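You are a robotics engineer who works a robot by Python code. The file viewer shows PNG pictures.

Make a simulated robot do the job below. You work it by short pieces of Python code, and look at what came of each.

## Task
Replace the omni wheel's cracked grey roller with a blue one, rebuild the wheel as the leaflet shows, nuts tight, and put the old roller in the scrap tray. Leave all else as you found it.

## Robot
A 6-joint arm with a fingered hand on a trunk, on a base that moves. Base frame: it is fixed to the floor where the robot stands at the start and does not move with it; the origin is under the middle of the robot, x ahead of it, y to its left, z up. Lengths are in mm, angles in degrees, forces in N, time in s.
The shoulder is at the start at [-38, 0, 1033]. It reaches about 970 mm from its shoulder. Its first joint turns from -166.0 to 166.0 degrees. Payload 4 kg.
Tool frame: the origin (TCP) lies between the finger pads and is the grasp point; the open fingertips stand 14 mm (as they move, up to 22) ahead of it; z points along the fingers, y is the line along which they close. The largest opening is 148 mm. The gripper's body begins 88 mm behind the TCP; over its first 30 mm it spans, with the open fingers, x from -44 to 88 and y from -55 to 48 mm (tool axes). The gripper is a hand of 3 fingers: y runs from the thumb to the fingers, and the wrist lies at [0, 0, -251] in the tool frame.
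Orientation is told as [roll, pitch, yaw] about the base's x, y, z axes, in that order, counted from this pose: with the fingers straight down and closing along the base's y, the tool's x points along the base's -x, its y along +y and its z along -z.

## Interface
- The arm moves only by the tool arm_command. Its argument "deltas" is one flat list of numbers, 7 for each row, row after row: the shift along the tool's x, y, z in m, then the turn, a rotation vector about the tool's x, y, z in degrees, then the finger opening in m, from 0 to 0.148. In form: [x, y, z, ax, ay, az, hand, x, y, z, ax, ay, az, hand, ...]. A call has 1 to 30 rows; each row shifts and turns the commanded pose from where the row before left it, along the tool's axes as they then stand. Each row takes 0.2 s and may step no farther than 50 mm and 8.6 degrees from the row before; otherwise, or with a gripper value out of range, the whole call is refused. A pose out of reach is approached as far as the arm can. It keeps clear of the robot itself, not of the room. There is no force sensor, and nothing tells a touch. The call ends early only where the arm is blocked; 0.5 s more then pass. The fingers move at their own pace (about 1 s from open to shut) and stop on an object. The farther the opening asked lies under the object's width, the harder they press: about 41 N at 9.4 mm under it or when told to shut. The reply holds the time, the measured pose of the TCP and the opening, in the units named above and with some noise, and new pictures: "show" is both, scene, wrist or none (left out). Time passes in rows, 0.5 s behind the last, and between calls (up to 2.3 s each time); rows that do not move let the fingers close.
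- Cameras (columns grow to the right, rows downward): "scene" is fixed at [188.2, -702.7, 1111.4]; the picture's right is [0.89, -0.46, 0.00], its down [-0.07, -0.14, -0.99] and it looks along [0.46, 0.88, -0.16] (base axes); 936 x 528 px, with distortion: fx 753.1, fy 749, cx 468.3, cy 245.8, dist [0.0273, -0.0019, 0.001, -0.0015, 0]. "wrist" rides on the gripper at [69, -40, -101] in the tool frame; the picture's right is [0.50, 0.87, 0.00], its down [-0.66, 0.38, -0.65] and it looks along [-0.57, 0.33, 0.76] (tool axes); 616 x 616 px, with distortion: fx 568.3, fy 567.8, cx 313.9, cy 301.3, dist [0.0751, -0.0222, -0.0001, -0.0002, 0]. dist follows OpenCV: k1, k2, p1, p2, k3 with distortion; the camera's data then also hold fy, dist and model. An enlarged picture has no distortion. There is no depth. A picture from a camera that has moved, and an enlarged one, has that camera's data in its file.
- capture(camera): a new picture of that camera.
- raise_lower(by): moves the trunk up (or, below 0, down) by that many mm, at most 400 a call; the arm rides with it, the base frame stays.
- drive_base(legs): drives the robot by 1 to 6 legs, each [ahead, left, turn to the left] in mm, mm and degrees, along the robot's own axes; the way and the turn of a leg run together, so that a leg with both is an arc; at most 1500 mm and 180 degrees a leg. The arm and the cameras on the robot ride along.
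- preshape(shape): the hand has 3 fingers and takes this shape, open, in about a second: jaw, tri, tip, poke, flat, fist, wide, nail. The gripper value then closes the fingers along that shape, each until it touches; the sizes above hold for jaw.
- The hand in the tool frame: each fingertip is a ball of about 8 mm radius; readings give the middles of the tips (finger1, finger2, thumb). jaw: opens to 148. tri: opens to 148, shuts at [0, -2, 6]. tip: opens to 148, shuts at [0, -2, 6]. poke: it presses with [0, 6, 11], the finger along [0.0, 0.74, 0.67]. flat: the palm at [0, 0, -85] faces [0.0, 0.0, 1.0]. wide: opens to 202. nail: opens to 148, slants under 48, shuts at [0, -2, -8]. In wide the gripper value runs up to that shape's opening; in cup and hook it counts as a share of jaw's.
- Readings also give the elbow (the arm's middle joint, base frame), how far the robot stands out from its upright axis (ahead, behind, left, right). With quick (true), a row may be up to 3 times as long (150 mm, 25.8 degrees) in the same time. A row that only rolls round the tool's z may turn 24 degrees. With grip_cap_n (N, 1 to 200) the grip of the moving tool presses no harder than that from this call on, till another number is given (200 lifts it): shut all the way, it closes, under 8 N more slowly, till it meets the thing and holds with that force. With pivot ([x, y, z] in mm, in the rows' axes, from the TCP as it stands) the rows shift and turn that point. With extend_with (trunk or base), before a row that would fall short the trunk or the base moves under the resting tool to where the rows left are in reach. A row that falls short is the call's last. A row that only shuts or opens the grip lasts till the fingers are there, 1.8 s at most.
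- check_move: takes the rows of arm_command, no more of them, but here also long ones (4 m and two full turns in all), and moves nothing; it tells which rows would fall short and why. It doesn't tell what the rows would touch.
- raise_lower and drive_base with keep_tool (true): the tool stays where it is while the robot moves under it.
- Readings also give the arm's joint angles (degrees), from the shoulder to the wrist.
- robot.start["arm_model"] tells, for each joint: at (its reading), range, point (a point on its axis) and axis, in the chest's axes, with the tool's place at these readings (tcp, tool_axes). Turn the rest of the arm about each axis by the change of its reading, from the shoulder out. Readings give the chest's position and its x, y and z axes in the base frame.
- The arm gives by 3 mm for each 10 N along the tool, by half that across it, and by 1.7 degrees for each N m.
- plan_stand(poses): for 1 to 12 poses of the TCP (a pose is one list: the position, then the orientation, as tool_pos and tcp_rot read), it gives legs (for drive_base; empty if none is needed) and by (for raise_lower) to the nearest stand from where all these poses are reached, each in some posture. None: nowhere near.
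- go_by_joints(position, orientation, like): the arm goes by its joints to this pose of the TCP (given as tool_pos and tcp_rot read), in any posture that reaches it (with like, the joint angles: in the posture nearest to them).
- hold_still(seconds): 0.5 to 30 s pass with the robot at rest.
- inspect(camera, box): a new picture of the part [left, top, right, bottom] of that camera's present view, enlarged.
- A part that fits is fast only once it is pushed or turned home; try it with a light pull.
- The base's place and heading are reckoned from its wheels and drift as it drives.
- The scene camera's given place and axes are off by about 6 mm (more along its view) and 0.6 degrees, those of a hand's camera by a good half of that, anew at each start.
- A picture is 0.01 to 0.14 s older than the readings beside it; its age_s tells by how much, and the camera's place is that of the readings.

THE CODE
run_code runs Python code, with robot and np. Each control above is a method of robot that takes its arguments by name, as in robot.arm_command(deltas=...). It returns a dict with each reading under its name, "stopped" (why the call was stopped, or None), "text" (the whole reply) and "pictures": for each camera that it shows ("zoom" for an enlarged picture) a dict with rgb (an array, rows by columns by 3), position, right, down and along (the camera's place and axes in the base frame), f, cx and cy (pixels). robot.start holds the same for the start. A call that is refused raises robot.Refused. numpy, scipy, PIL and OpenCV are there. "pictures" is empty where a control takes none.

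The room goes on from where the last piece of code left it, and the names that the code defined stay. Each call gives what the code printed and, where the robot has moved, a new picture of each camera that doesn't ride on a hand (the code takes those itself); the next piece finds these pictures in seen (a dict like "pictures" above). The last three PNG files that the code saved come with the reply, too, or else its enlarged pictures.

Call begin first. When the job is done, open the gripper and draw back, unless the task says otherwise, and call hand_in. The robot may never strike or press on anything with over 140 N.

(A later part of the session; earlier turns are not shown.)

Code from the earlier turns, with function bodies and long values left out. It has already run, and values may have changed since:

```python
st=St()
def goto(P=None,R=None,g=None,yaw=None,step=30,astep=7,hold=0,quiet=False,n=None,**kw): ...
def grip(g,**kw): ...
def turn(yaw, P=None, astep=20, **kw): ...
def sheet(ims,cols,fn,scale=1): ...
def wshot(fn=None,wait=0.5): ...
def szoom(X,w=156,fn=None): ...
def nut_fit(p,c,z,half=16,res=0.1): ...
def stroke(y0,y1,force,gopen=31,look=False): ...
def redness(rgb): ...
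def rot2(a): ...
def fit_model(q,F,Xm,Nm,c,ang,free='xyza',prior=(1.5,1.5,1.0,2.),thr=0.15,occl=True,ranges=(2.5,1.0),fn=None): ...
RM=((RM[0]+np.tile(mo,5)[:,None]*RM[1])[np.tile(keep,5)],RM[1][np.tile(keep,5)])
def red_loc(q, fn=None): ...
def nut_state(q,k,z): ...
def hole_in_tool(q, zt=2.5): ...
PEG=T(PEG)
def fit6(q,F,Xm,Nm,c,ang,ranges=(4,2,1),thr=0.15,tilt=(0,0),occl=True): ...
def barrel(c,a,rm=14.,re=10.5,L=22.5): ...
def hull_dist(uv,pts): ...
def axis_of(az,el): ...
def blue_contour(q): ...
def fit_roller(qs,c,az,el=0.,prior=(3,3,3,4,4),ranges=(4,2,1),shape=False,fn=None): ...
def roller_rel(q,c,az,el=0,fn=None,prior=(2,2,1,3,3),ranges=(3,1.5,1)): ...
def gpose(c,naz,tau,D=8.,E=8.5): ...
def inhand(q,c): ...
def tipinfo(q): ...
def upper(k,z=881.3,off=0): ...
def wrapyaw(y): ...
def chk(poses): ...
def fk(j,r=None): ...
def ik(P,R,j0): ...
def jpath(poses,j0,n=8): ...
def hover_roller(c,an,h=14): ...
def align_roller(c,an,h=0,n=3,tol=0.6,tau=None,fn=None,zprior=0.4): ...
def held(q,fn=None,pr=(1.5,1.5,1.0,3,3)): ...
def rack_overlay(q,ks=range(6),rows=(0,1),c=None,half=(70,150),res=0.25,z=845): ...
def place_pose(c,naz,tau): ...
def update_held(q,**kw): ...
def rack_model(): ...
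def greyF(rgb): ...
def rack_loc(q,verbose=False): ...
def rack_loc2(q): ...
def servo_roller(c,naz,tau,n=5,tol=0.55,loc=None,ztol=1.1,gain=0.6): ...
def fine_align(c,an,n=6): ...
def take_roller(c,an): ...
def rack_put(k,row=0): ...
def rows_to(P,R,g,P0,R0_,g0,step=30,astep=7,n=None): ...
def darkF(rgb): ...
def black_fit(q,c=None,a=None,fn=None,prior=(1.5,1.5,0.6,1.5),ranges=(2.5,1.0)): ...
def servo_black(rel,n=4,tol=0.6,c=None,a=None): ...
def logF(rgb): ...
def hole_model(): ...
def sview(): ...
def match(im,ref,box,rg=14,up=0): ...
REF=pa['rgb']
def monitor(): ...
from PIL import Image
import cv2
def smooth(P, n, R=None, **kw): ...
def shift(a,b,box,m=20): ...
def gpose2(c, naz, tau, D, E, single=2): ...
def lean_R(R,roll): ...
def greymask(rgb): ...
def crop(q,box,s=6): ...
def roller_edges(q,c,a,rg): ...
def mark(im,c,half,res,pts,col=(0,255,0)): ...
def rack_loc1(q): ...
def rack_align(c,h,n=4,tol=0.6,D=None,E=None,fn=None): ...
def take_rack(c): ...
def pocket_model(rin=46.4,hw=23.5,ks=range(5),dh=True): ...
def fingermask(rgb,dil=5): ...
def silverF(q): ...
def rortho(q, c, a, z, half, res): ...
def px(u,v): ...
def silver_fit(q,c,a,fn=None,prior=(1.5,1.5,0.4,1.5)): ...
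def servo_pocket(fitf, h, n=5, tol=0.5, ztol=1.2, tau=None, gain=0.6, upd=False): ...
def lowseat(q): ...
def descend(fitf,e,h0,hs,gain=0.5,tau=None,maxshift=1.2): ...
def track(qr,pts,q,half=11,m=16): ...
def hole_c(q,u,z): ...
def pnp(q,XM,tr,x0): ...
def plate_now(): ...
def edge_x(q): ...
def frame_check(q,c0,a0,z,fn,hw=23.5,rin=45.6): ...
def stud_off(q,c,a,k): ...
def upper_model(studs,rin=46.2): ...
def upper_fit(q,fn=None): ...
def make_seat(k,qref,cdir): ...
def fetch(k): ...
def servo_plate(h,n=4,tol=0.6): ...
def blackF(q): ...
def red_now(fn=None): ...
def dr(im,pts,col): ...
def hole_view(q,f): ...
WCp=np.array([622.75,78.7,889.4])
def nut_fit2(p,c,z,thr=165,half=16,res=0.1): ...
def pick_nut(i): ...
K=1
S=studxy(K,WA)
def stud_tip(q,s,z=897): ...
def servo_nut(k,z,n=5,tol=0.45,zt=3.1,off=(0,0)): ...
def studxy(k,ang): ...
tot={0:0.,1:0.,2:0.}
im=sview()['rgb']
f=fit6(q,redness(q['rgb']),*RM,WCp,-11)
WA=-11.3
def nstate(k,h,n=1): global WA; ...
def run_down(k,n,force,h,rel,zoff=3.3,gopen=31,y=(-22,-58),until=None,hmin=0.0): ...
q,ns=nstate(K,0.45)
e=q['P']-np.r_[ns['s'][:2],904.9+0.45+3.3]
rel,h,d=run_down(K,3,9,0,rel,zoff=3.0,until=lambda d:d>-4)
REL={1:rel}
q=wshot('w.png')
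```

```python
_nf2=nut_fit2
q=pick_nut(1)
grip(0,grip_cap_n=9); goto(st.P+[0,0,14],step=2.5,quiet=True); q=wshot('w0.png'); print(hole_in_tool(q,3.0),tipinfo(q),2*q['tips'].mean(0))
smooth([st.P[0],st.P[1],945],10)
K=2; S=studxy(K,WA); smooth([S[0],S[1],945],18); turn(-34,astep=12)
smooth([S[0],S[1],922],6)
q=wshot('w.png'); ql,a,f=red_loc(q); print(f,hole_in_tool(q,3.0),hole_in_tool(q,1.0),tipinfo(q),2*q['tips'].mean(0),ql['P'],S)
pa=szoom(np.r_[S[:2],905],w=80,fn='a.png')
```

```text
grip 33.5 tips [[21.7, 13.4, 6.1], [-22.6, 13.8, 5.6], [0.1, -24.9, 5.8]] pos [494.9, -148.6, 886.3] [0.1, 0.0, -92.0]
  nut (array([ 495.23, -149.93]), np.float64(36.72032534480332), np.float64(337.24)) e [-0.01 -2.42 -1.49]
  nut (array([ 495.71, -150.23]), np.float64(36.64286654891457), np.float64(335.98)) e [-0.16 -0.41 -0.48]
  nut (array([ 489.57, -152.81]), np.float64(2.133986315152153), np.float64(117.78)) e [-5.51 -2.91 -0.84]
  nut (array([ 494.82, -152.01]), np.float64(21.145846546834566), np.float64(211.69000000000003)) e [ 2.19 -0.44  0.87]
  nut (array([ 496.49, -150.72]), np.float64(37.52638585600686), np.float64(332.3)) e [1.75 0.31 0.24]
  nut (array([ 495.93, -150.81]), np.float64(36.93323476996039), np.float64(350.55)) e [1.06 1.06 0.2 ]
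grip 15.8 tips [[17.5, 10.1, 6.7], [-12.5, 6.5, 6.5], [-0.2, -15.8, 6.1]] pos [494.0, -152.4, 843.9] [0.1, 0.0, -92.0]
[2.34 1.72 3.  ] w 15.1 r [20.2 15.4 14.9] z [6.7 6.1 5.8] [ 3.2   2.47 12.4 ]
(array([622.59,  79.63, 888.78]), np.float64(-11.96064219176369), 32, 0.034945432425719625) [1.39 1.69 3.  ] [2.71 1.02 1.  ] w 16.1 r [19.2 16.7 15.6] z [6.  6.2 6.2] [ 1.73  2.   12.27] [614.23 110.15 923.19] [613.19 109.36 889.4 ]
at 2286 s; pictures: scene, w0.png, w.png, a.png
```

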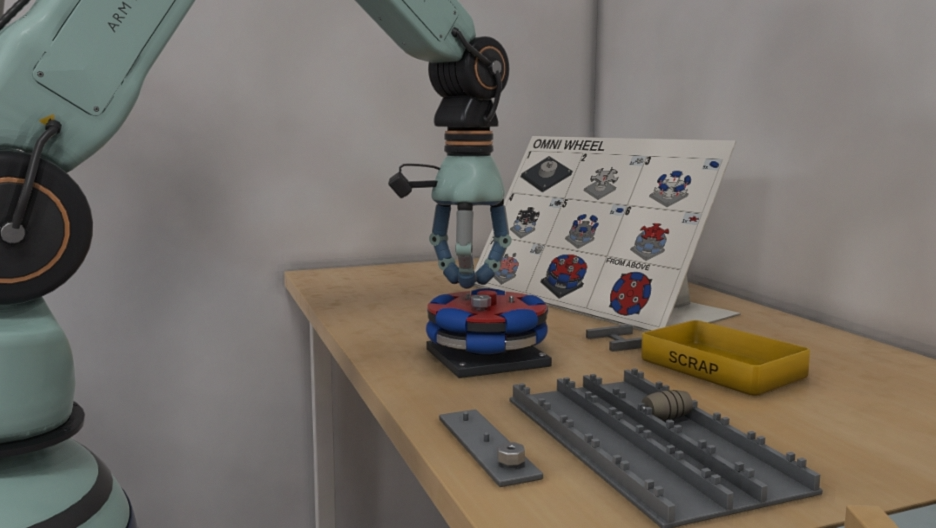

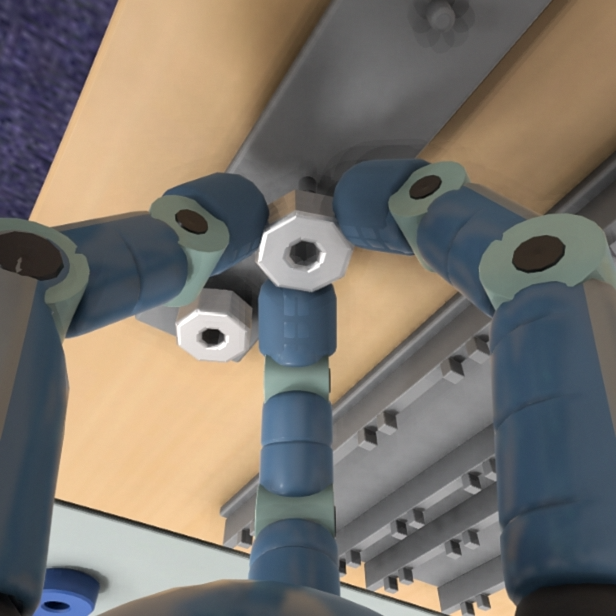

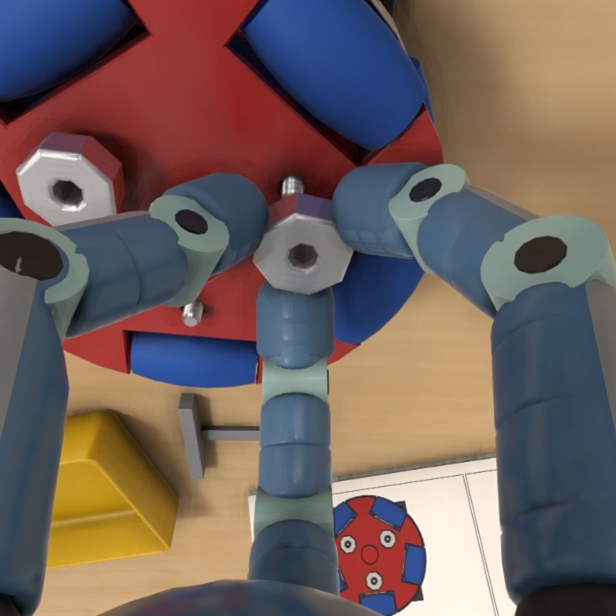

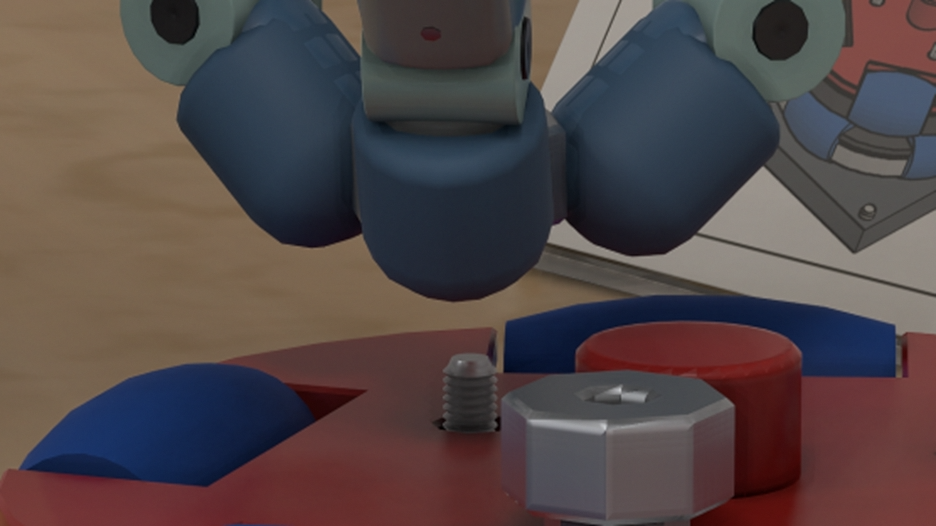

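```python
OX=[];ON=[]
for i in range(8):
    for t in np.linspace(-3.4,3.4,7): OX.append(rot2(45*i+22.5)@[11.0,t,-0.6]); ON.append(rot2(45*i+22.5)@[1,0,0])
OM=(np.array(OX),np.array(ON))
def oct_fit(q,c,fn=None,pz=3):
    nf=nut_fit(q,c,c[2]); F=np.log(q['rgb'].min(2).astype(np.float32)+15)
    return fit_model(q,F,*OM,np.r_[nf[0],c[2]],nf[1],prior=(3,3,pz,3),thr=0.12,occl=False,ranges=(1.5,0.7),fn=fn)
f=oct_fit(ql,np.r_[studxy(1,WA)[:2],904.7]); print('seated',f,studxy(1,WA))
f=oct_fit(q,q['P']-[0,0,1.5],fn='a.png'); print('held',f,q['R'].T@(f[0]-q['P']))
```

```text
seated (array([600.77,  55.85, 906.78]), np.float64(10.219744761708197), 51, 0.07744585253538423) [601.53  55.17 889.4 ]
held (array([611.54, 113.47, 923.57]), np.float64(2.699854331676971), 53, 0.0752729243676919) [ 3.44  0.56 -1.  ]
at 2286 s; pictures: a.png
```

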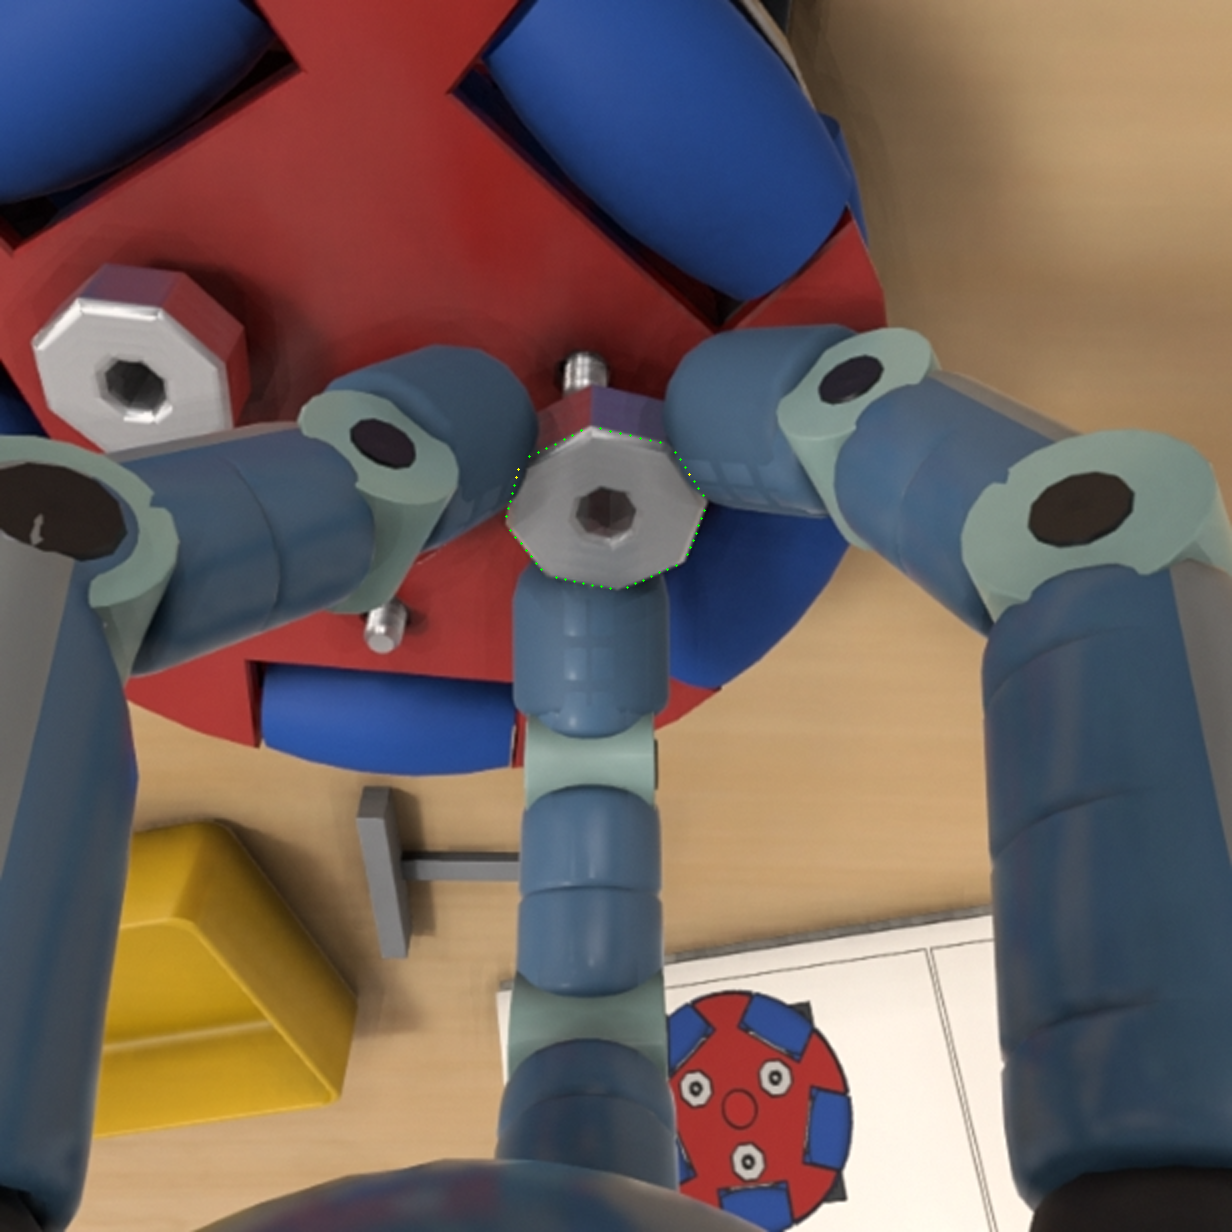

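```python
def put_nut(k,zt):
    S=studxy(k,WA)
    q,e,hv=servo_nut(k,914.8+zt,zt=zt,n=6,tol=0.55)
    ims=[szoom(np.r_[S[:2],903],w=70)['rgb']]; hv0=hv
    for z in (912.3+zt,910.5+zt,909.0+zt):
        goto(st.P+[0.5*e[0],0.5*e[1],z-q['P'][2]],step=1,quiet=True); q,e,hv=servo_nut(k,z,n=1,zt=zt)
        ims.append(szoom(np.r_[S[:2],903],w=70)['rgb'])
        if q['P'][2]-z>1.5 or np.linalg.norm(hv-hv0)>1.6: print('stop'); break
    sheet([cv2.resize(i_,None,fx=0.6,fy=0.6,interpolation=cv2.INTER_AREA) for i_ in ims],2,'a.png'); Image.fromarray(q['rgb']).save('w.png')
    return q,e
q,e=put_nut(2,0.8)
```

```text
nut in hand [3.19 1.01 0.8 ] e [ 0.95 -3.44 -7.61] z 923.2 cmd 922.0 wa -11.9 33
  nut in hand [3.35 1.11 0.8 ] e [ 1.61  0.42 -0.33] z 915.9 cmd 915.2 wa -12.1 38
  nut in hand [3.27 1.16 0.8 ] e [ 0.98 -0.44 -0.41] z 916.0 cmd 915.0 wa -11.9 36
  nut in hand [3.27 1.16 0.8 ] e [ 1.   -0.45 -0.33] z 915.9 cmd 914.7 wa -12.0 36
  nut in hand [3.24 1.18 0.8 ] e [-0.52  0.18  0.66] z 914.9 cmd 914.6 wa -12.0 39
  nut in hand [3.24 1.18 0.8 ] e [-0.96 -0.67 -0.96] z 914.1 cmd 912.7 wa -12.0 33
  nut in hand [3.38 1.07 0.8 ] e [0.31 0.17 0.38] z 910.9 cmd 910.0 wa -11.9 35
  nut in hand [3.63 1.02 0.8 ] e [ 0.68  0.18 -0.14] z 909.9 cmd 908.8 wa -12.0 33
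at 2295 s; pictures: scene, a.png, w.png
```

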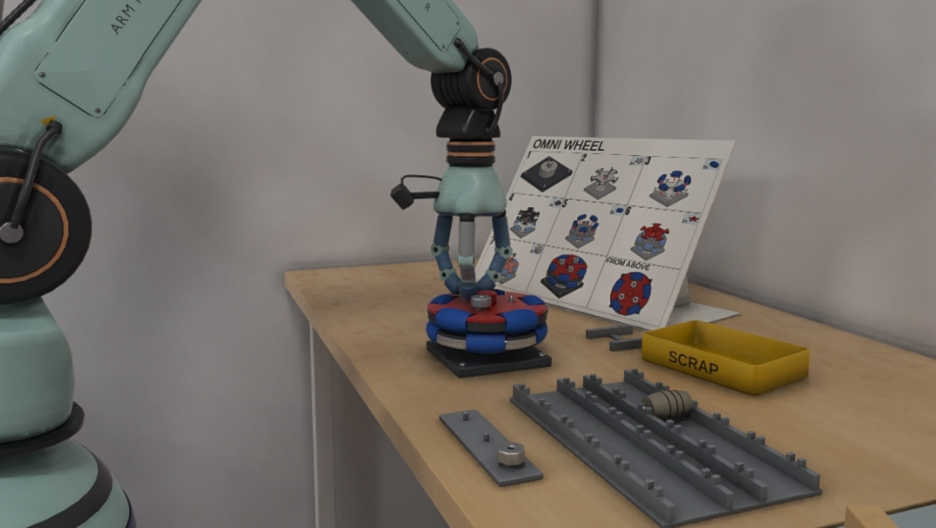

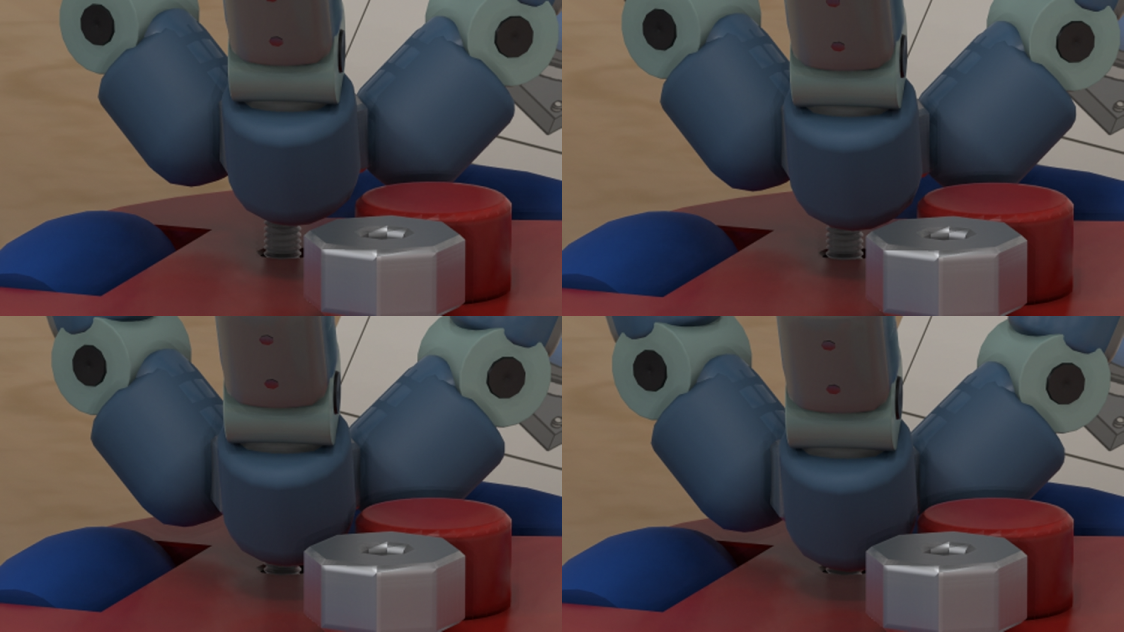

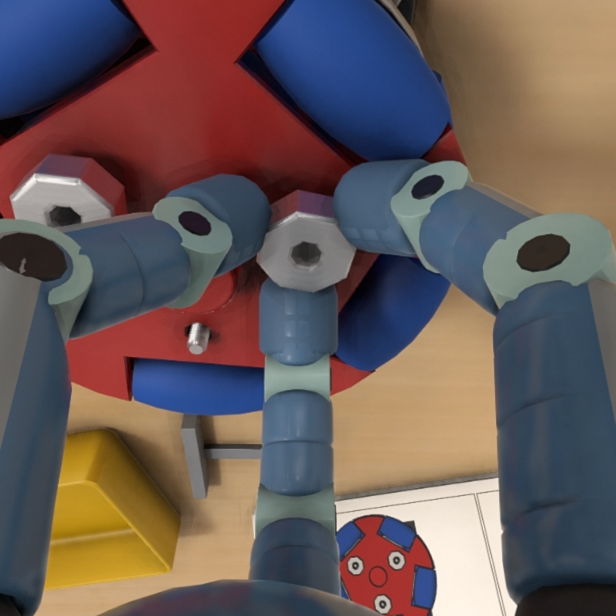

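```python
def settle_nut(k):
    goto(st.P+[0,0,-0.3],quiet=True); grip(31)
    q,ns=nstate(k,3.9); print(ns)
    goto(st.P+np.r_[ns['s'][:2],908.8+3.3]-q['P'],step=2,quiet=True); turn(-24)
    q,ns=nstate(k,3.9); print(ns,q['P']); Image.fromarray(q['rgb']).save('w.png'); return ns
ns=settle_nut(2)
assert abs(ns['h']-3.9)<0.8 and ns['side']<0.8
rel,h,d=run_down(2,14,9,3.95,ns['rel'],y=(-24,-59))
```

```text
grip 32.3 tips [[21.0, 11.6, 5.8], [-20.3, 11.5, 6.6], [0.1, -23.8, 6.2]] pos [615.5, 107.5, 910.7] [0.2, -0.1, -34.3]
{'h': np.float64(3.482809563136584), 'side': np.float64(0.051210272855815704), 'ang': np.float64(5.903626837000072), 'area': np.float64(396.08000000000004), 'wa': np.float64(-12.093942984320917), 's': array([613.16, 109.35, 889.4 ]), 'rel': np.float64(17.991810664707906)}
{'h': np.float64(3.6051401393209517), 'side': np.float64(0.05951037942607412), 'ang': np.float64(5.305114504009455), 'area': np.float64(400.81000000000006), 'wa': np.float64(-12.06051965748694), 's': array([613.14, 109.34, 889.4 ]), 'rel': np.float64(17.351641932509345)} [613.38 110.35 911.87]
0 F 9 w 17.6 [16.6 16.8 16.9] err [-1.    0.96 -0.43] h 3.36 (3.85) side 0.19 wa -12.0 d -35.5 tot -35
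1 F 9 w 19.1 [16.4 18.  17.4] err [0.37 0.59 0.47] h 3.25 (3.76) side 0.09 wa -12.0 d -31.6 tot -67
2 F 9 w 19.3 [18.5 17.3 17.5] err [-0.77 -0.48  0.17] h 3.23 (3.67) side 0.10 wa -11.9 d -33.4 tot -100
3 F 9 w 19.4 [18.  17.1 16.4] err [ 0.78 -1.1   0.48] h 3.16 (3.59) side 0.16 wa -11.9 d -30.0 tot -130
4 F 9 w 19.2 [15.8 17.5 17.5] err [-1.22  0.58  0.55] h 2.95 (3.50) side 0.11 wa -12.0 d -33.1 tot -164
5 F 9 w 18.9 [17.1 16.1 17.1] err [ 0.1  -0.23  0.04] h 2.87 (3.40) side 0.13 wa -12.0 d -33.6 tot -197
6 F 9 w 18.1 [16.9 17.5 16.8] err [ 0.07  0.81 -0.44] h 2.84 (3.31) side 0.20 wa -12.1 d -34.5 tot -232
7 F 9 w 18.6 [18.9 17.4 15.9] err [-0.21 -1.37  0.69] h 2.76 (3.22) side 0.17 wa -11.9 d -32.3 tot -264
8 F 9 w 19.5 [17.8 16.7 17.8] err [-0.03  0.89  0.07] h 2.62 (3.12) side 0.18 wa -12.1 d -33.4 tot -297
9 F 9 w 19.2 [16.8 17.4 17.2] err [ 0.65 -0.56  0.8 ] h 2.47 (3.04) side 0.21 wa -12.0 d -30.4 tot -328
10 F 9 w 17.4 [17.8 17.4 16.2] err [-0.68 -0.01 -0.64] h 2.41 (2.95) side 0.11 wa -11.9 d -33.5 tot -361
11 F 9 w 19.0 [17.3 17.3 16.6] err [ 0.48 -0.59  1.47] h 2.44 (2.86) side 0.16 wa -11.9 d -32.7 tot -394
12 F 9 w 18.3 [17.  17.6 18.5] err [ 0.14  0.37 -0.65] h 2.13 (2.76) side 0.17 wa -12.1 d -34.7 tot -429
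13 F 9 w 19.2 [17.9 16.1 16.5] err [-0.13 -0.16  0.1 ] h 2.18 (2.66) side 0.21 wa -12.0 d -34.2 tot -463
at 2377 s; pictures: scene, w.png
```

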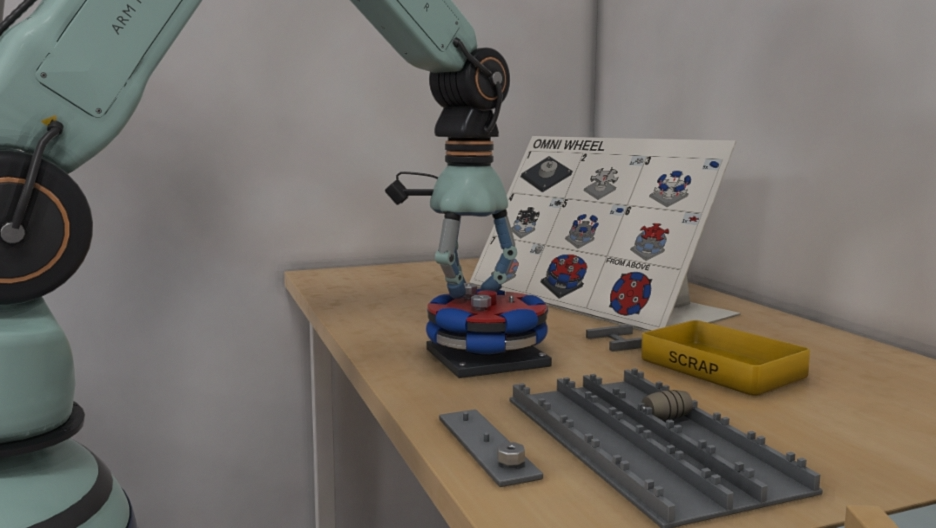

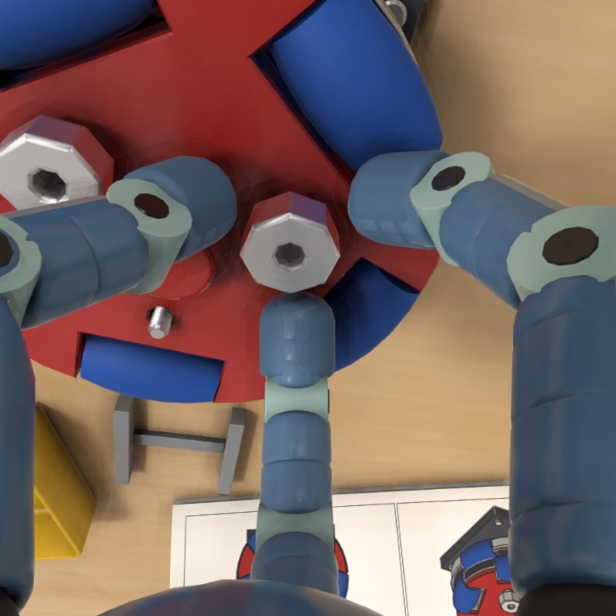

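```python
rel,h,d=run_down(2,40,9,2.55,rel,y=(-24,-59),until=lambda d:d>-6)
REL[2]=rel
pa=szoom(np.r_[S[:2],900],w=70,fn='a.png')
```

```text
0 F 9 w 18.5 [15.5 16.1 18.5] err [ 0.29  0.58 -0.07] h 2.16 (2.46) side 0.08 wa -11.9 d -32.4 tot -495
1 F 9 w 18.9 [16.3 17.9 17.5] err [-0.18  0.33 -0.12] h 1.85 (2.37) side 0.13 wa -12.0 d -33.8 tot -529
2 F 9 w 19.8 [17.4 16.3 18.8] err [-0.02  0.27  0.12] h 1.74 (2.27) side 0.20 wa -12.1 d -33.8 tot -563
3 F 9 w 20.5 [17.9 16.3 18.6] err [ 1.32 -0.45  1.09] h 1.80 (2.18) side 0.15 wa -12.0 d -32.5 tot -595
4 F 9 w 20.1 [17.1 17.6 17.4] err [-0.78  0.96  0.2 ] h 1.75 (2.09) side 0.11 wa -11.9 d -32.9 tot -628
5 F 9 w 20.5 [17.  17.1 16.9] err [-0.42  0.11 -0.2 ] h 1.65 (2.00) side 0.16 wa -12.0 d -32.2 tot -661
6 F 9 w 19.2 [17.1 16.7 17.1] err [-0.18 -0.52  0.41] h 1.46 (1.91) side 0.20 wa -12.0 d -32.9 tot -693
7 F 9 w 18.8 [17.7 16.5 17.2] err [-0.66 -1.13  0.24] h 1.42 (1.82) side 0.12 wa -12.0 d -33.2 tot -727
8 F 9 w 19.7 [16.8 17.6 16.9] err [-0.14  0.53 -1.04] h 1.19 (1.73) side 0.10 wa -11.9 d -33.3 tot -760
9 F 9 w 18.9 [17.3 17.3 16.3] err [-0.52  0.41  0.44] h 1.20 (1.63) side 0.21 wa -11.9 d -33.6 tot -793
10 F 9 w 19.6 [17.  16.7 17.1] err [0.38 0.01 0.2 ] h 1.12 (1.54) side 0.17 wa -12.0 d -34.4 tot -828
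11 F 9 w 19.4 [19.1 15.9 17.5] err [ 0.28 -0.04  0.38] h 1.17 (1.44) side 0.16 wa -11.9 d -33.0 tot -861
12 F 9 w 20.2 [16.7 17.5 17.1] err [0.71 0.45 0.21] h 0.96 (1.35) side 0.25 wa -12.0 d -33.9 tot -895
13 F 9 w 18.7 [19.  15.9 16.1] err [-0.24 -1.11  0.47] h 0.91 (1.26) side 0.19 wa -12.0 d -31.6 tot -926
14 F 9 w 18.1 [16.8 17.2 17.2] err [-0.16 -0.09  0.31] h 0.78 (1.17) side 0.13 wa -12.0 d -34.9 tot -961
15 F 9 w 19.2 [17.9 16.1 15.9] err [-0.49 -0.17  0.05] h 0.79 (1.07) side 0.19 wa -12.0 d -33.8 tot -995
16 F 9 w 19.1 [17.8 16.6 16.7] err [ 0.72 -0.13  0.86] h 0.69 (0.98) side 0.13 wa -12.0 d -33.4 tot -1028
17 F 9 w 18.3 [17.6 17.5 16.7] err [-1.25  0.46 -0.2 ] h 0.48 (0.89) side 0.07 wa -11.9 d -33.0 tot -1061
18 F 9 w 20.6 [16.7 16.3 16.6] err [ 0.69 -0.4   0.48] h 0.49 (0.80) side 0.15 wa -12.0 d -31.5 tot -1093
19 F 9 w 19.7 [18.  17.  18.2] err [0.4  0.07 0.28] h 0.08 (0.71) side 0.17 wa -12.0 d -32.1 tot -1125
20 F 9 w 18.9 [17.6 17.3 17.1] err [-0.78  0.18  1.16] h 0.18 (0.62) side 0.11 wa -12.0 d -33.9 tot -1159
21 F 9 w 19.0 [18.  17.  16.8] err [ 0.51 -0.27 -0.35] h 0.08 (0.52) side 0.10 wa -12.0 d -34.8 tot -1194
22 F 9 w 19.5 [18.  16.5 17.2] err [ 0.37 -0.34  0.01] h 0.05 (0.43) side 0.13 wa -11.9 d -31.7 tot -1226
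23 F 9 w 18.0 [17.2 16.7 16.4] err [ 0.61 -0.04 -0.82] h -0.15 (0.34) side 0.08 wa -11.8 d -32.5 tot -1258
24 F 9 w 17.4 [16.2 17.3 17.4] err [ 0.61  0.76 -0.1 ] h -0.17 (0.25) side 0.17 wa -11.9 d -34.1 tot -1292
25 F 9 w 19.0 [16.5 17.6 16.7] err [-0.8  -0.15  0.24] h -0.13 (0.15) side 0.16 wa -11.9 d -33.2 tot -1325
26 F 9 w 19.7 [18.  16.8 17.2] err [-1.44  0.37  0.27] h -0.29 (0.06) side 0.27 wa -12.1 d -35.4 tot -1361
27 F 9 w 19.1 [16.2 15.9 16.9] err [ 0.72 -1.16  0.14] h -0.23 (0.00) side 0.15 wa -11.9 d -31.2 tot -1392
28 F 9 w 18.2 [17.4 16.7 17.2] err [0.8  0.14 0.04] h -0.49 (0.00) side 0.12 wa -12.0 d -34.4 tot -1426
29 F 9 w 17.9 [17.3 16.  18.7] err [-0.01 -0.03  0.12] h -0.45 (0.00) side 0.16 wa -12.0 d -33.8 tot -1460
30 F 9 w 16.1 [18.1 16.6 16.6] err [-0.51 -0.12 -0.51] h -0.77 (0.00) side 0.07 wa -12.0 d -30.2 tot -1490
31 F 9 w 21.7 [16.3 15.4 18. ] err [0.14 0.43 0.21] h -0.39 (0.00) side 0.18 wa -12.0 d -24.5 tot -1515
32 F 9 w 20.5 [15.3 15.7 18.4] err [ 0.76 -0.16  1.58] h -0.43 (0.00) side 0.20 wa -12.1 d -4.5 tot -1519
stop
at 2560 s; pictures: scene, a.png
```

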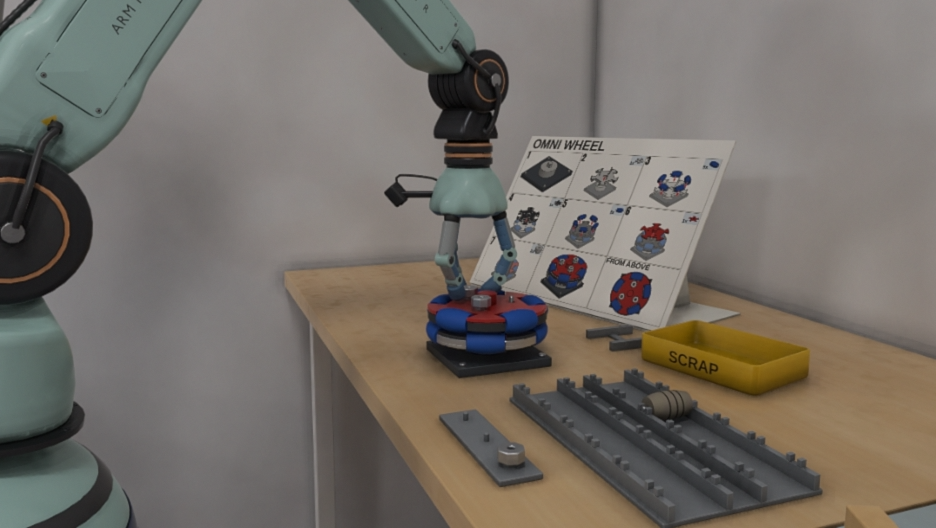

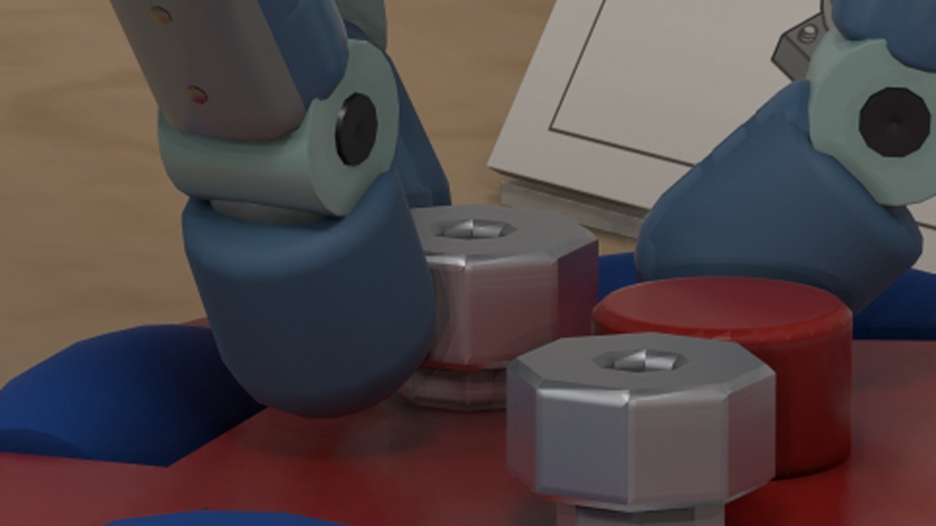

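```python
smooth(st.P+[0,0,40],8); turn(-92); smooth([PEG[2][0],PEG[2][1],945],20)
def pick_nut(i):
    grip(36,grip_cap_n=9)
    smooth([PEG[i][0],PEG[i][1],864],12); c=None
    for z,n in ((864,3),(844.3,4)):
        if z<850: goto(st.P+[0,0,z-q['P'][2]],step=4,quiet=True)
        for j in range(n):
            q=wshot(); nf=nut_fit2(q,PEG[i],841.3,thr=145)
            if nf is not None and 320<nf[2]<420: c=nf[0]
            e=np.r_[c,z]-q['P']; print('  nut',nf,'e',e)
            if np.abs(e).max()<0.75 or j==n-1: break
            goto(st.P+0.65*e,quiet=True)
    return q
q=pick_nut(2)
grip(0,grip_cap_n=9); goto(st.P+[0,0,14],step=2.5,quiet=True); q=wshot('w0.png'); print(hole_in_tool(q,3.0),tipinfo(q),2*q['tips'].mean(0))
smooth([st.P[0],st.P[1],948],10)
K=0; S=studxy(K,WA); smooth([S[0],S[1],948],20); turn(-38,astep=12)
smooth([S[0],S[1],926],6)
q=wshot('w.png'); ql,a,f=red_loc(q); print(f,hole_in_tool(q,1.0),tipinfo(q),2*q['tips'].mean(0),ql['P'],S)
f=oct_fit(q,q['P']-[0,0,1.5]); print('held',f,q['R'].T@(f[0]-q['P']))
pa=szoom(np.r_[S[:2],905],w=80,fn='a.png')
```

```text
grip 36.6 tips [[23.4, 13.3, 4.6], [-22.2, 13.2, 5.6], [-0.4, -26.0, 5.8]] pos [491.4, -200.5, 948.7] [0.1, -0.1, -91.4]
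  nut (array([ 490.03, -200.99]), np.float64(43.55522397401217), np.float64(356.82000000000005)) e [-1.86 -1.18 -1.9 ]
  nut (array([ 490.55, -200.7 ]), np.float64(43.831666959737035), np.float64(351.81000000000006)) e [-1.38 -0.37 -0.1 ]
  nut (array([ 490.79, -200.66]), np.float64(0.8143489615425538), np.float64(371.64000000000004)) e [0.05 0.69 0.99]
  nut (array([ 490.21, -201.88]), np.float64(1.0898543615629546), np.float64(368.90000000000003)) e [ 0.1  -1.08 -2.  ]
  nut (array([ 490.34, -200.78]), np.float64(0.40234416614510904), np.float64(379.90000000000003)) e [ 1.14  0.96 -0.71]
  nut (array([ 490.4 , -201.47]), np.float64(43.70449384242825), np.float64(350.94000000000005)) e [-0.15  0.3  -0.05]
grip 20.9 tips [[15.6, 9.0, 4.7], [-13.9, 7.0, 4.9], [0.4, -16.5, 5.5]] pos [490.4, -201.2, 844.0] [0.1, -0.1, -91.4]
[1.49 1.17 3.  ] w 19.9 r [18.  15.6 16. ] z [4.7 4.9 5.1] [0.73 0.   9.8 ]
(array([621.99,  78.72, 890.04]), np.float64(-12.095639107936908), 37, 0.08760389885695351) [2.65 0.21 1.  ] w 19.7 r [18.  15.4 16.5] z [4.7 6.4 5.4] [ 1.07  0.07 11.  ] [654.5   73.54 926.93] [654.29  72.2  889.4 ]
held (array([652.23,  75.44, 926.87]), np.float64(3.7917338166528576), 47, 0.09433432966654556) [2.35 0.57 0.7 ]
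at 2590 s; pictures: scene, w0.png, w.png, a.png
```

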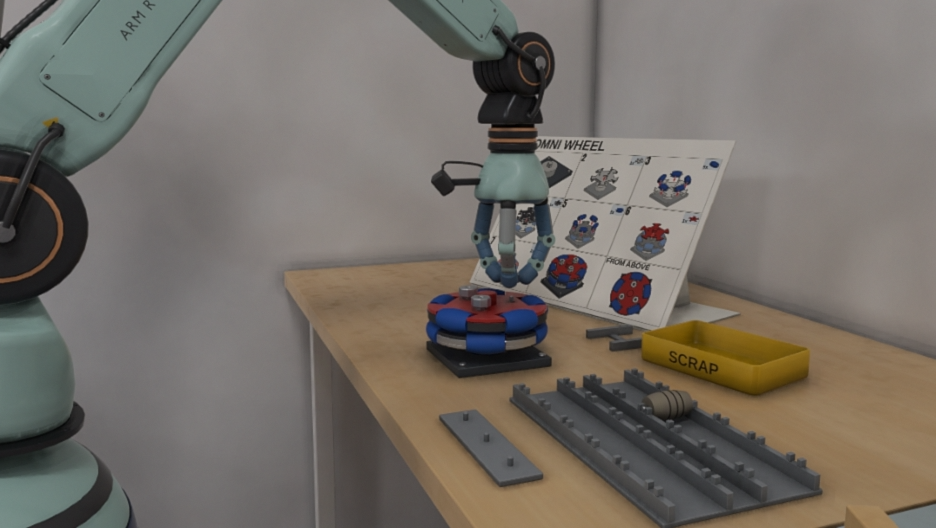

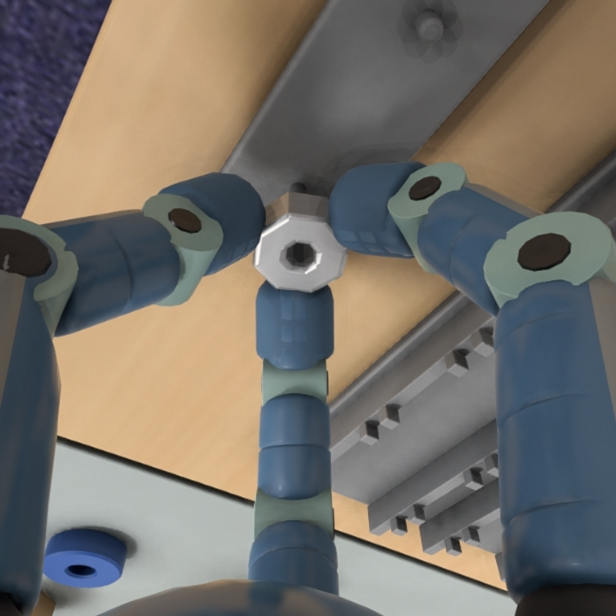

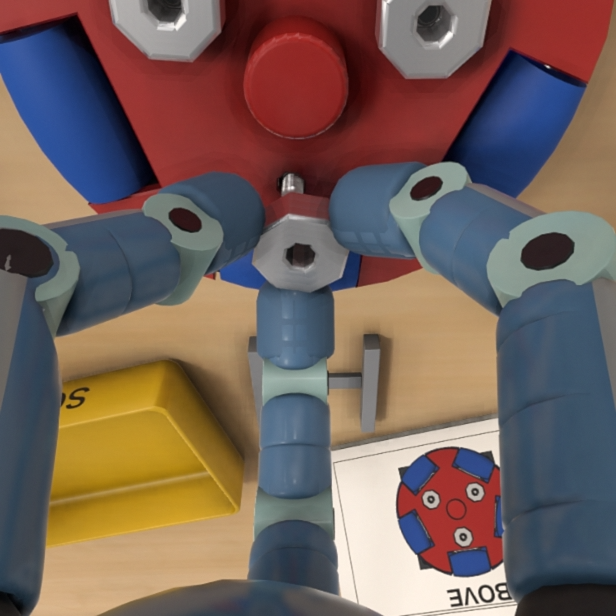

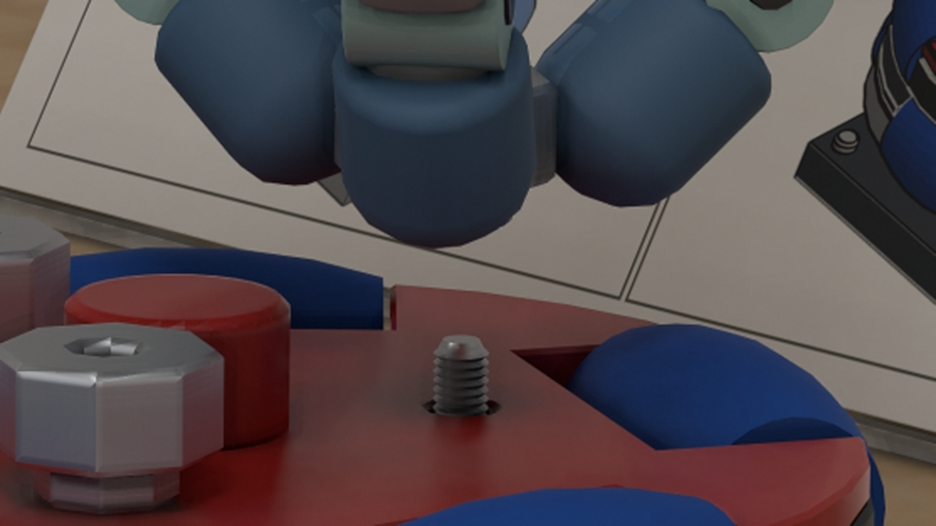

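```python
q,e=put_nut(0,2.1)
```

```text
nut in hand [2.   0.67 2.1 ] e [  0.94  -3.16 -10.13] z 927.0 cmd 926.0 wa -12.1 36
  nut in hand [1.91 0.57 2.1 ] e [ 0.29 -0.23 -1.8 ] z 918.7 cmd 916.9 wa -12.1 31
  nut in hand [1.91 0.57 2.1 ] e [ 0.4  -0.2  -0.87] z 917.8 cmd 915.9 wa -12.1 30
  nut in hand [1.9  0.57 2.1 ] e [-0.94  0.53  0.29] z 914.1 cmd 912.5 wa -12.0 29
  nut in hand [1.5  0.33 2.1 ] e [-0.25  0.29 -0.24] z 912.8 cmd 911.0 wa -12.2 29
  nut in hand [2.02 0.26 2.1 ] e [ 0.38 -0.28 -0.03] z 911.1 cmd 909.3 wa -12.0 30
at 2597 s; pictures: scene, a.png, w.png
```

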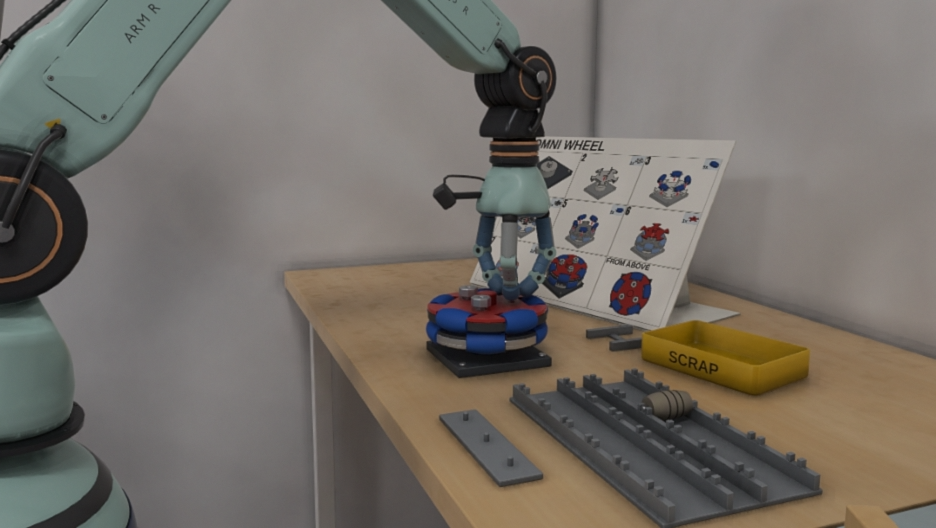

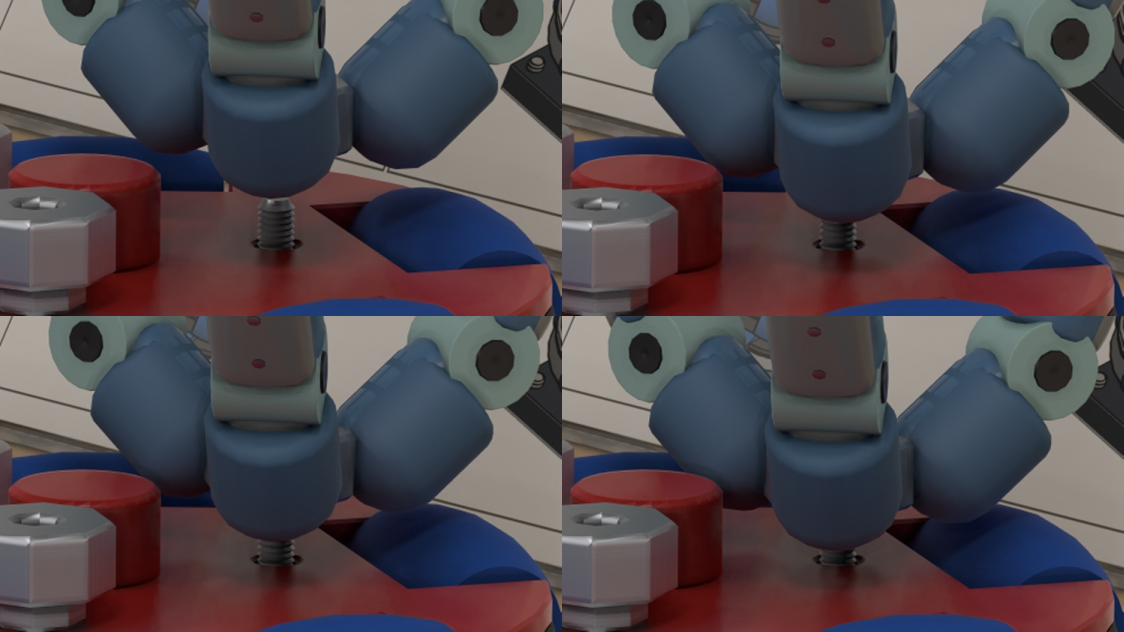

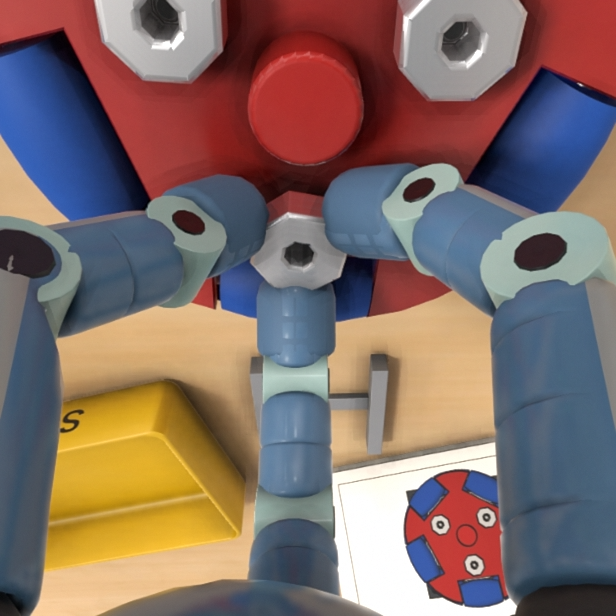

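```python
ns=settle_nut(0)
assert abs(ns['h']-3.9)<1.0 and ns['side']<0.8
rel,h,d=run_down(0,28,9,3.9,ns['rel'],y=(-24,-58),gopen=30,zoff=3.4)
```

```text
grip 30.6 tips [[20.3, 11.5, 6.3], [-19.3, 11.9, 4.8], [0.7, -23.7, 6.0]] pos [653.9, 71.0, 910.7] [0.2, -0.1, -37.6]
{'h': np.float64(3.9914477498020915), 'side': np.float64(0.3345023150691507), 'ang': np.float64(3.7966650916633724), 'area': np.float64(404.53000000000003), 'wa': np.float64(-12.042569120029512), 's': array([654.3 ,  72.22, 889.4 ]), 'rel': np.float64(15.84157803928821)}
{'h': np.float64(3.7383651445064743), 'side': np.float64(0.18356085637026112), 'ang': np.float64(3.4623797254917426), 'area': np.float64(404.08000000000004), 'wa': np.float64(-11.909446813587655), 's': array([654.31,  72.3 , 889.4 ]), 'rel': np.float64(15.369865801250086)} [654.55  72.06 912.11]
0 F 9 w 19.0 [17.6 18.  16.9] err [ 0.21 -0.21  0.53] h 3.53 (3.81) side 0.36 wa -12.3 d -31.8 tot -32
1 F 9 w 20.2 [17.4 16.1 17.4] err [ 0.02 -0.4   0.07] h 3.55 (3.72) side 0.19 wa -12.0 d -32.3 tot -64
2 F 9 w 19.5 [18.  16.7 17.2] err [ 0.08 -0.43  1.18] h 3.51 (3.63) side 0.26 wa -12.1 d -32.4 tot -97
3 F 9 w 20.1 [17.3 16.7 17.5] err [-0.75  0.93 -0.68] h 3.38 (3.54) side 0.26 wa -12.1 d -33.3 tot -130
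4 F 9 w 16.9 [18.  15.7 16.3] err [ 0.54 -0.51  0.68] h 3.21 (3.45) side 0.24 wa -12.0 d -31.6 tot -161
5 F 9 w 19.3 [17.3 17.2 17.2] err [-0.43  0.22  0.25] h 3.20 (3.36) side 0.28 wa -12.0 d -31.3 tot -193
6 F 9 w 19.5 [16.5 16.4 17. ] err [-0.65 -0.85  0.78] h 3.17 (3.27) side 0.22 wa -12.1 d -33.9 tot -227
7 F 9 w 17.5 [17.2 15.8 17.5] err [ 0.38 -0.03  0.09] h 2.93 (3.19) side 0.25 wa -12.1 d -30.5 tot -257
8 F 9 w 19.8 [17.1 16.4 17.5] err [-0.   -0.19 -0.36] h 2.91 (3.10) side 0.21 wa -12.1 d -31.7 tot -289
9 F 9 w 19.7 [17.9 16.7 18.3] err [0.91 0.51 1.18] h 2.78 (3.01) side 0.38 wa -12.3 d -32.6 tot -321
10 F 9 w 18.3 [17.4 17.9 16.1] err [-0.09 -0.05  0.65] h 2.77 (2.92) side 0.28 wa -12.0 d -32.0 tot -353
11 F 9 w 18.7 [17.4 17.4 17.2] err [-0.26 -0.13  0.44] h 2.64 (2.83) side 0.16 wa -12.0 d -30.4 tot -384
12 F 9 w 18.7 [17.5 17.4 17. ] err [-0.78 -0.45  0.89] h 2.56 (2.75) side 0.26 wa -12.1 d -30.3 tot -414
13 F 9 w 17.5 [18.4 17.2 16.6] err [0.35 0.3  0.5 ] h 2.27 (2.66) side 0.35 wa -12.1 d -32.5 tot -447
14 F 9 w 18.1 [17.  17.1 16.7] err [ 0.25  0.25 -0.14] h 2.27 (2.57) side 0.43 wa -12.3 d -32.1 tot -479
15 F 9 w 16.9 [15.9 16.9 16.7] err [-0.63 -0.08 -0.15] h 2.25 (2.48) side 0.21 wa -11.8 d -31.1 tot -510
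16 F 9 w 17.7 [18.7 16.5 16.9] err [0.09 0.06 0.15] h 2.24 (2.40) side 0.24 wa -11.7 d -31.8 tot -542
17 F 9 w 17.9 [17.4 16.9 16.4] err [-0.31  0.03 -0.3 ] h 1.96 (2.31) side 0.30 wa -11.8 d -31.7 tot -573
18 F 9 w 17.3 [17.1 17.  16.1] err [-0.74 -0.31 -0.03] h 1.94 (2.22) side 0.30 wa -11.4 d -33.1 tot -606
19 F 9 w 19.6 [17.3 15.8 17.8] err [ 1.02 -0.66 -0.31] h 1.91 (2.13) side 0.32 wa -11.4 d -30.3 tot -637
20 F 9 w 19.7 [17.1 17.3 17.2] err [-0.45  0.72  0.59] h 1.68 (2.04) side 0.32 wa -11.5 d -31.4 tot -668
21 F 9 w 20.1 [17.1 18.6 17.3] err [-0.09 -0.2   0.1 ] h 1.73 (1.96) side 0.23 wa -11.4 d -29.0 tot -697
22 F 9 w 19.7 [17.7 15.9 16.8] err [ 0.75 -0.91 -0.58] h 1.74 (1.88) side 0.24 wa -11.2 d -31.2 tot -728
23 F 9 w 18.6 [17.  17.3 17. ] err [-0.14  0.61 -0.27] h 1.52 (1.79) side 0.26 wa -11.3 d -31.2 tot -760
24 F 9 w 16.4 [17.5 18.6 15.8] err [-1.03  0.06 -0.09] h 1.52 (1.70) side 0.23 wa -11.3 d -31.6 tot -791
25 F 9 w 20.7 [17.7 17.1 17. ] err [-0.2   0.67  0.04] h 1.36 (1.61) side 0.27 wa -11.3 d -33.0 tot -824
26 F 9 w 20.7 [18.6 17.6 17.3] err [-0.33  0.22  0.96] h 1.20 (1.52) side 0.32 wa -11.5 d -33.4 tot -858
27 F 9 w 19.6 [16.9 17.1 17. ] err [ 0.66 -0.29  0.06] h 1.36 (1.43) side 0.06 wa -11.3 d -31.6 tot -889
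at 2754 s; pictures: scene, w.png
```

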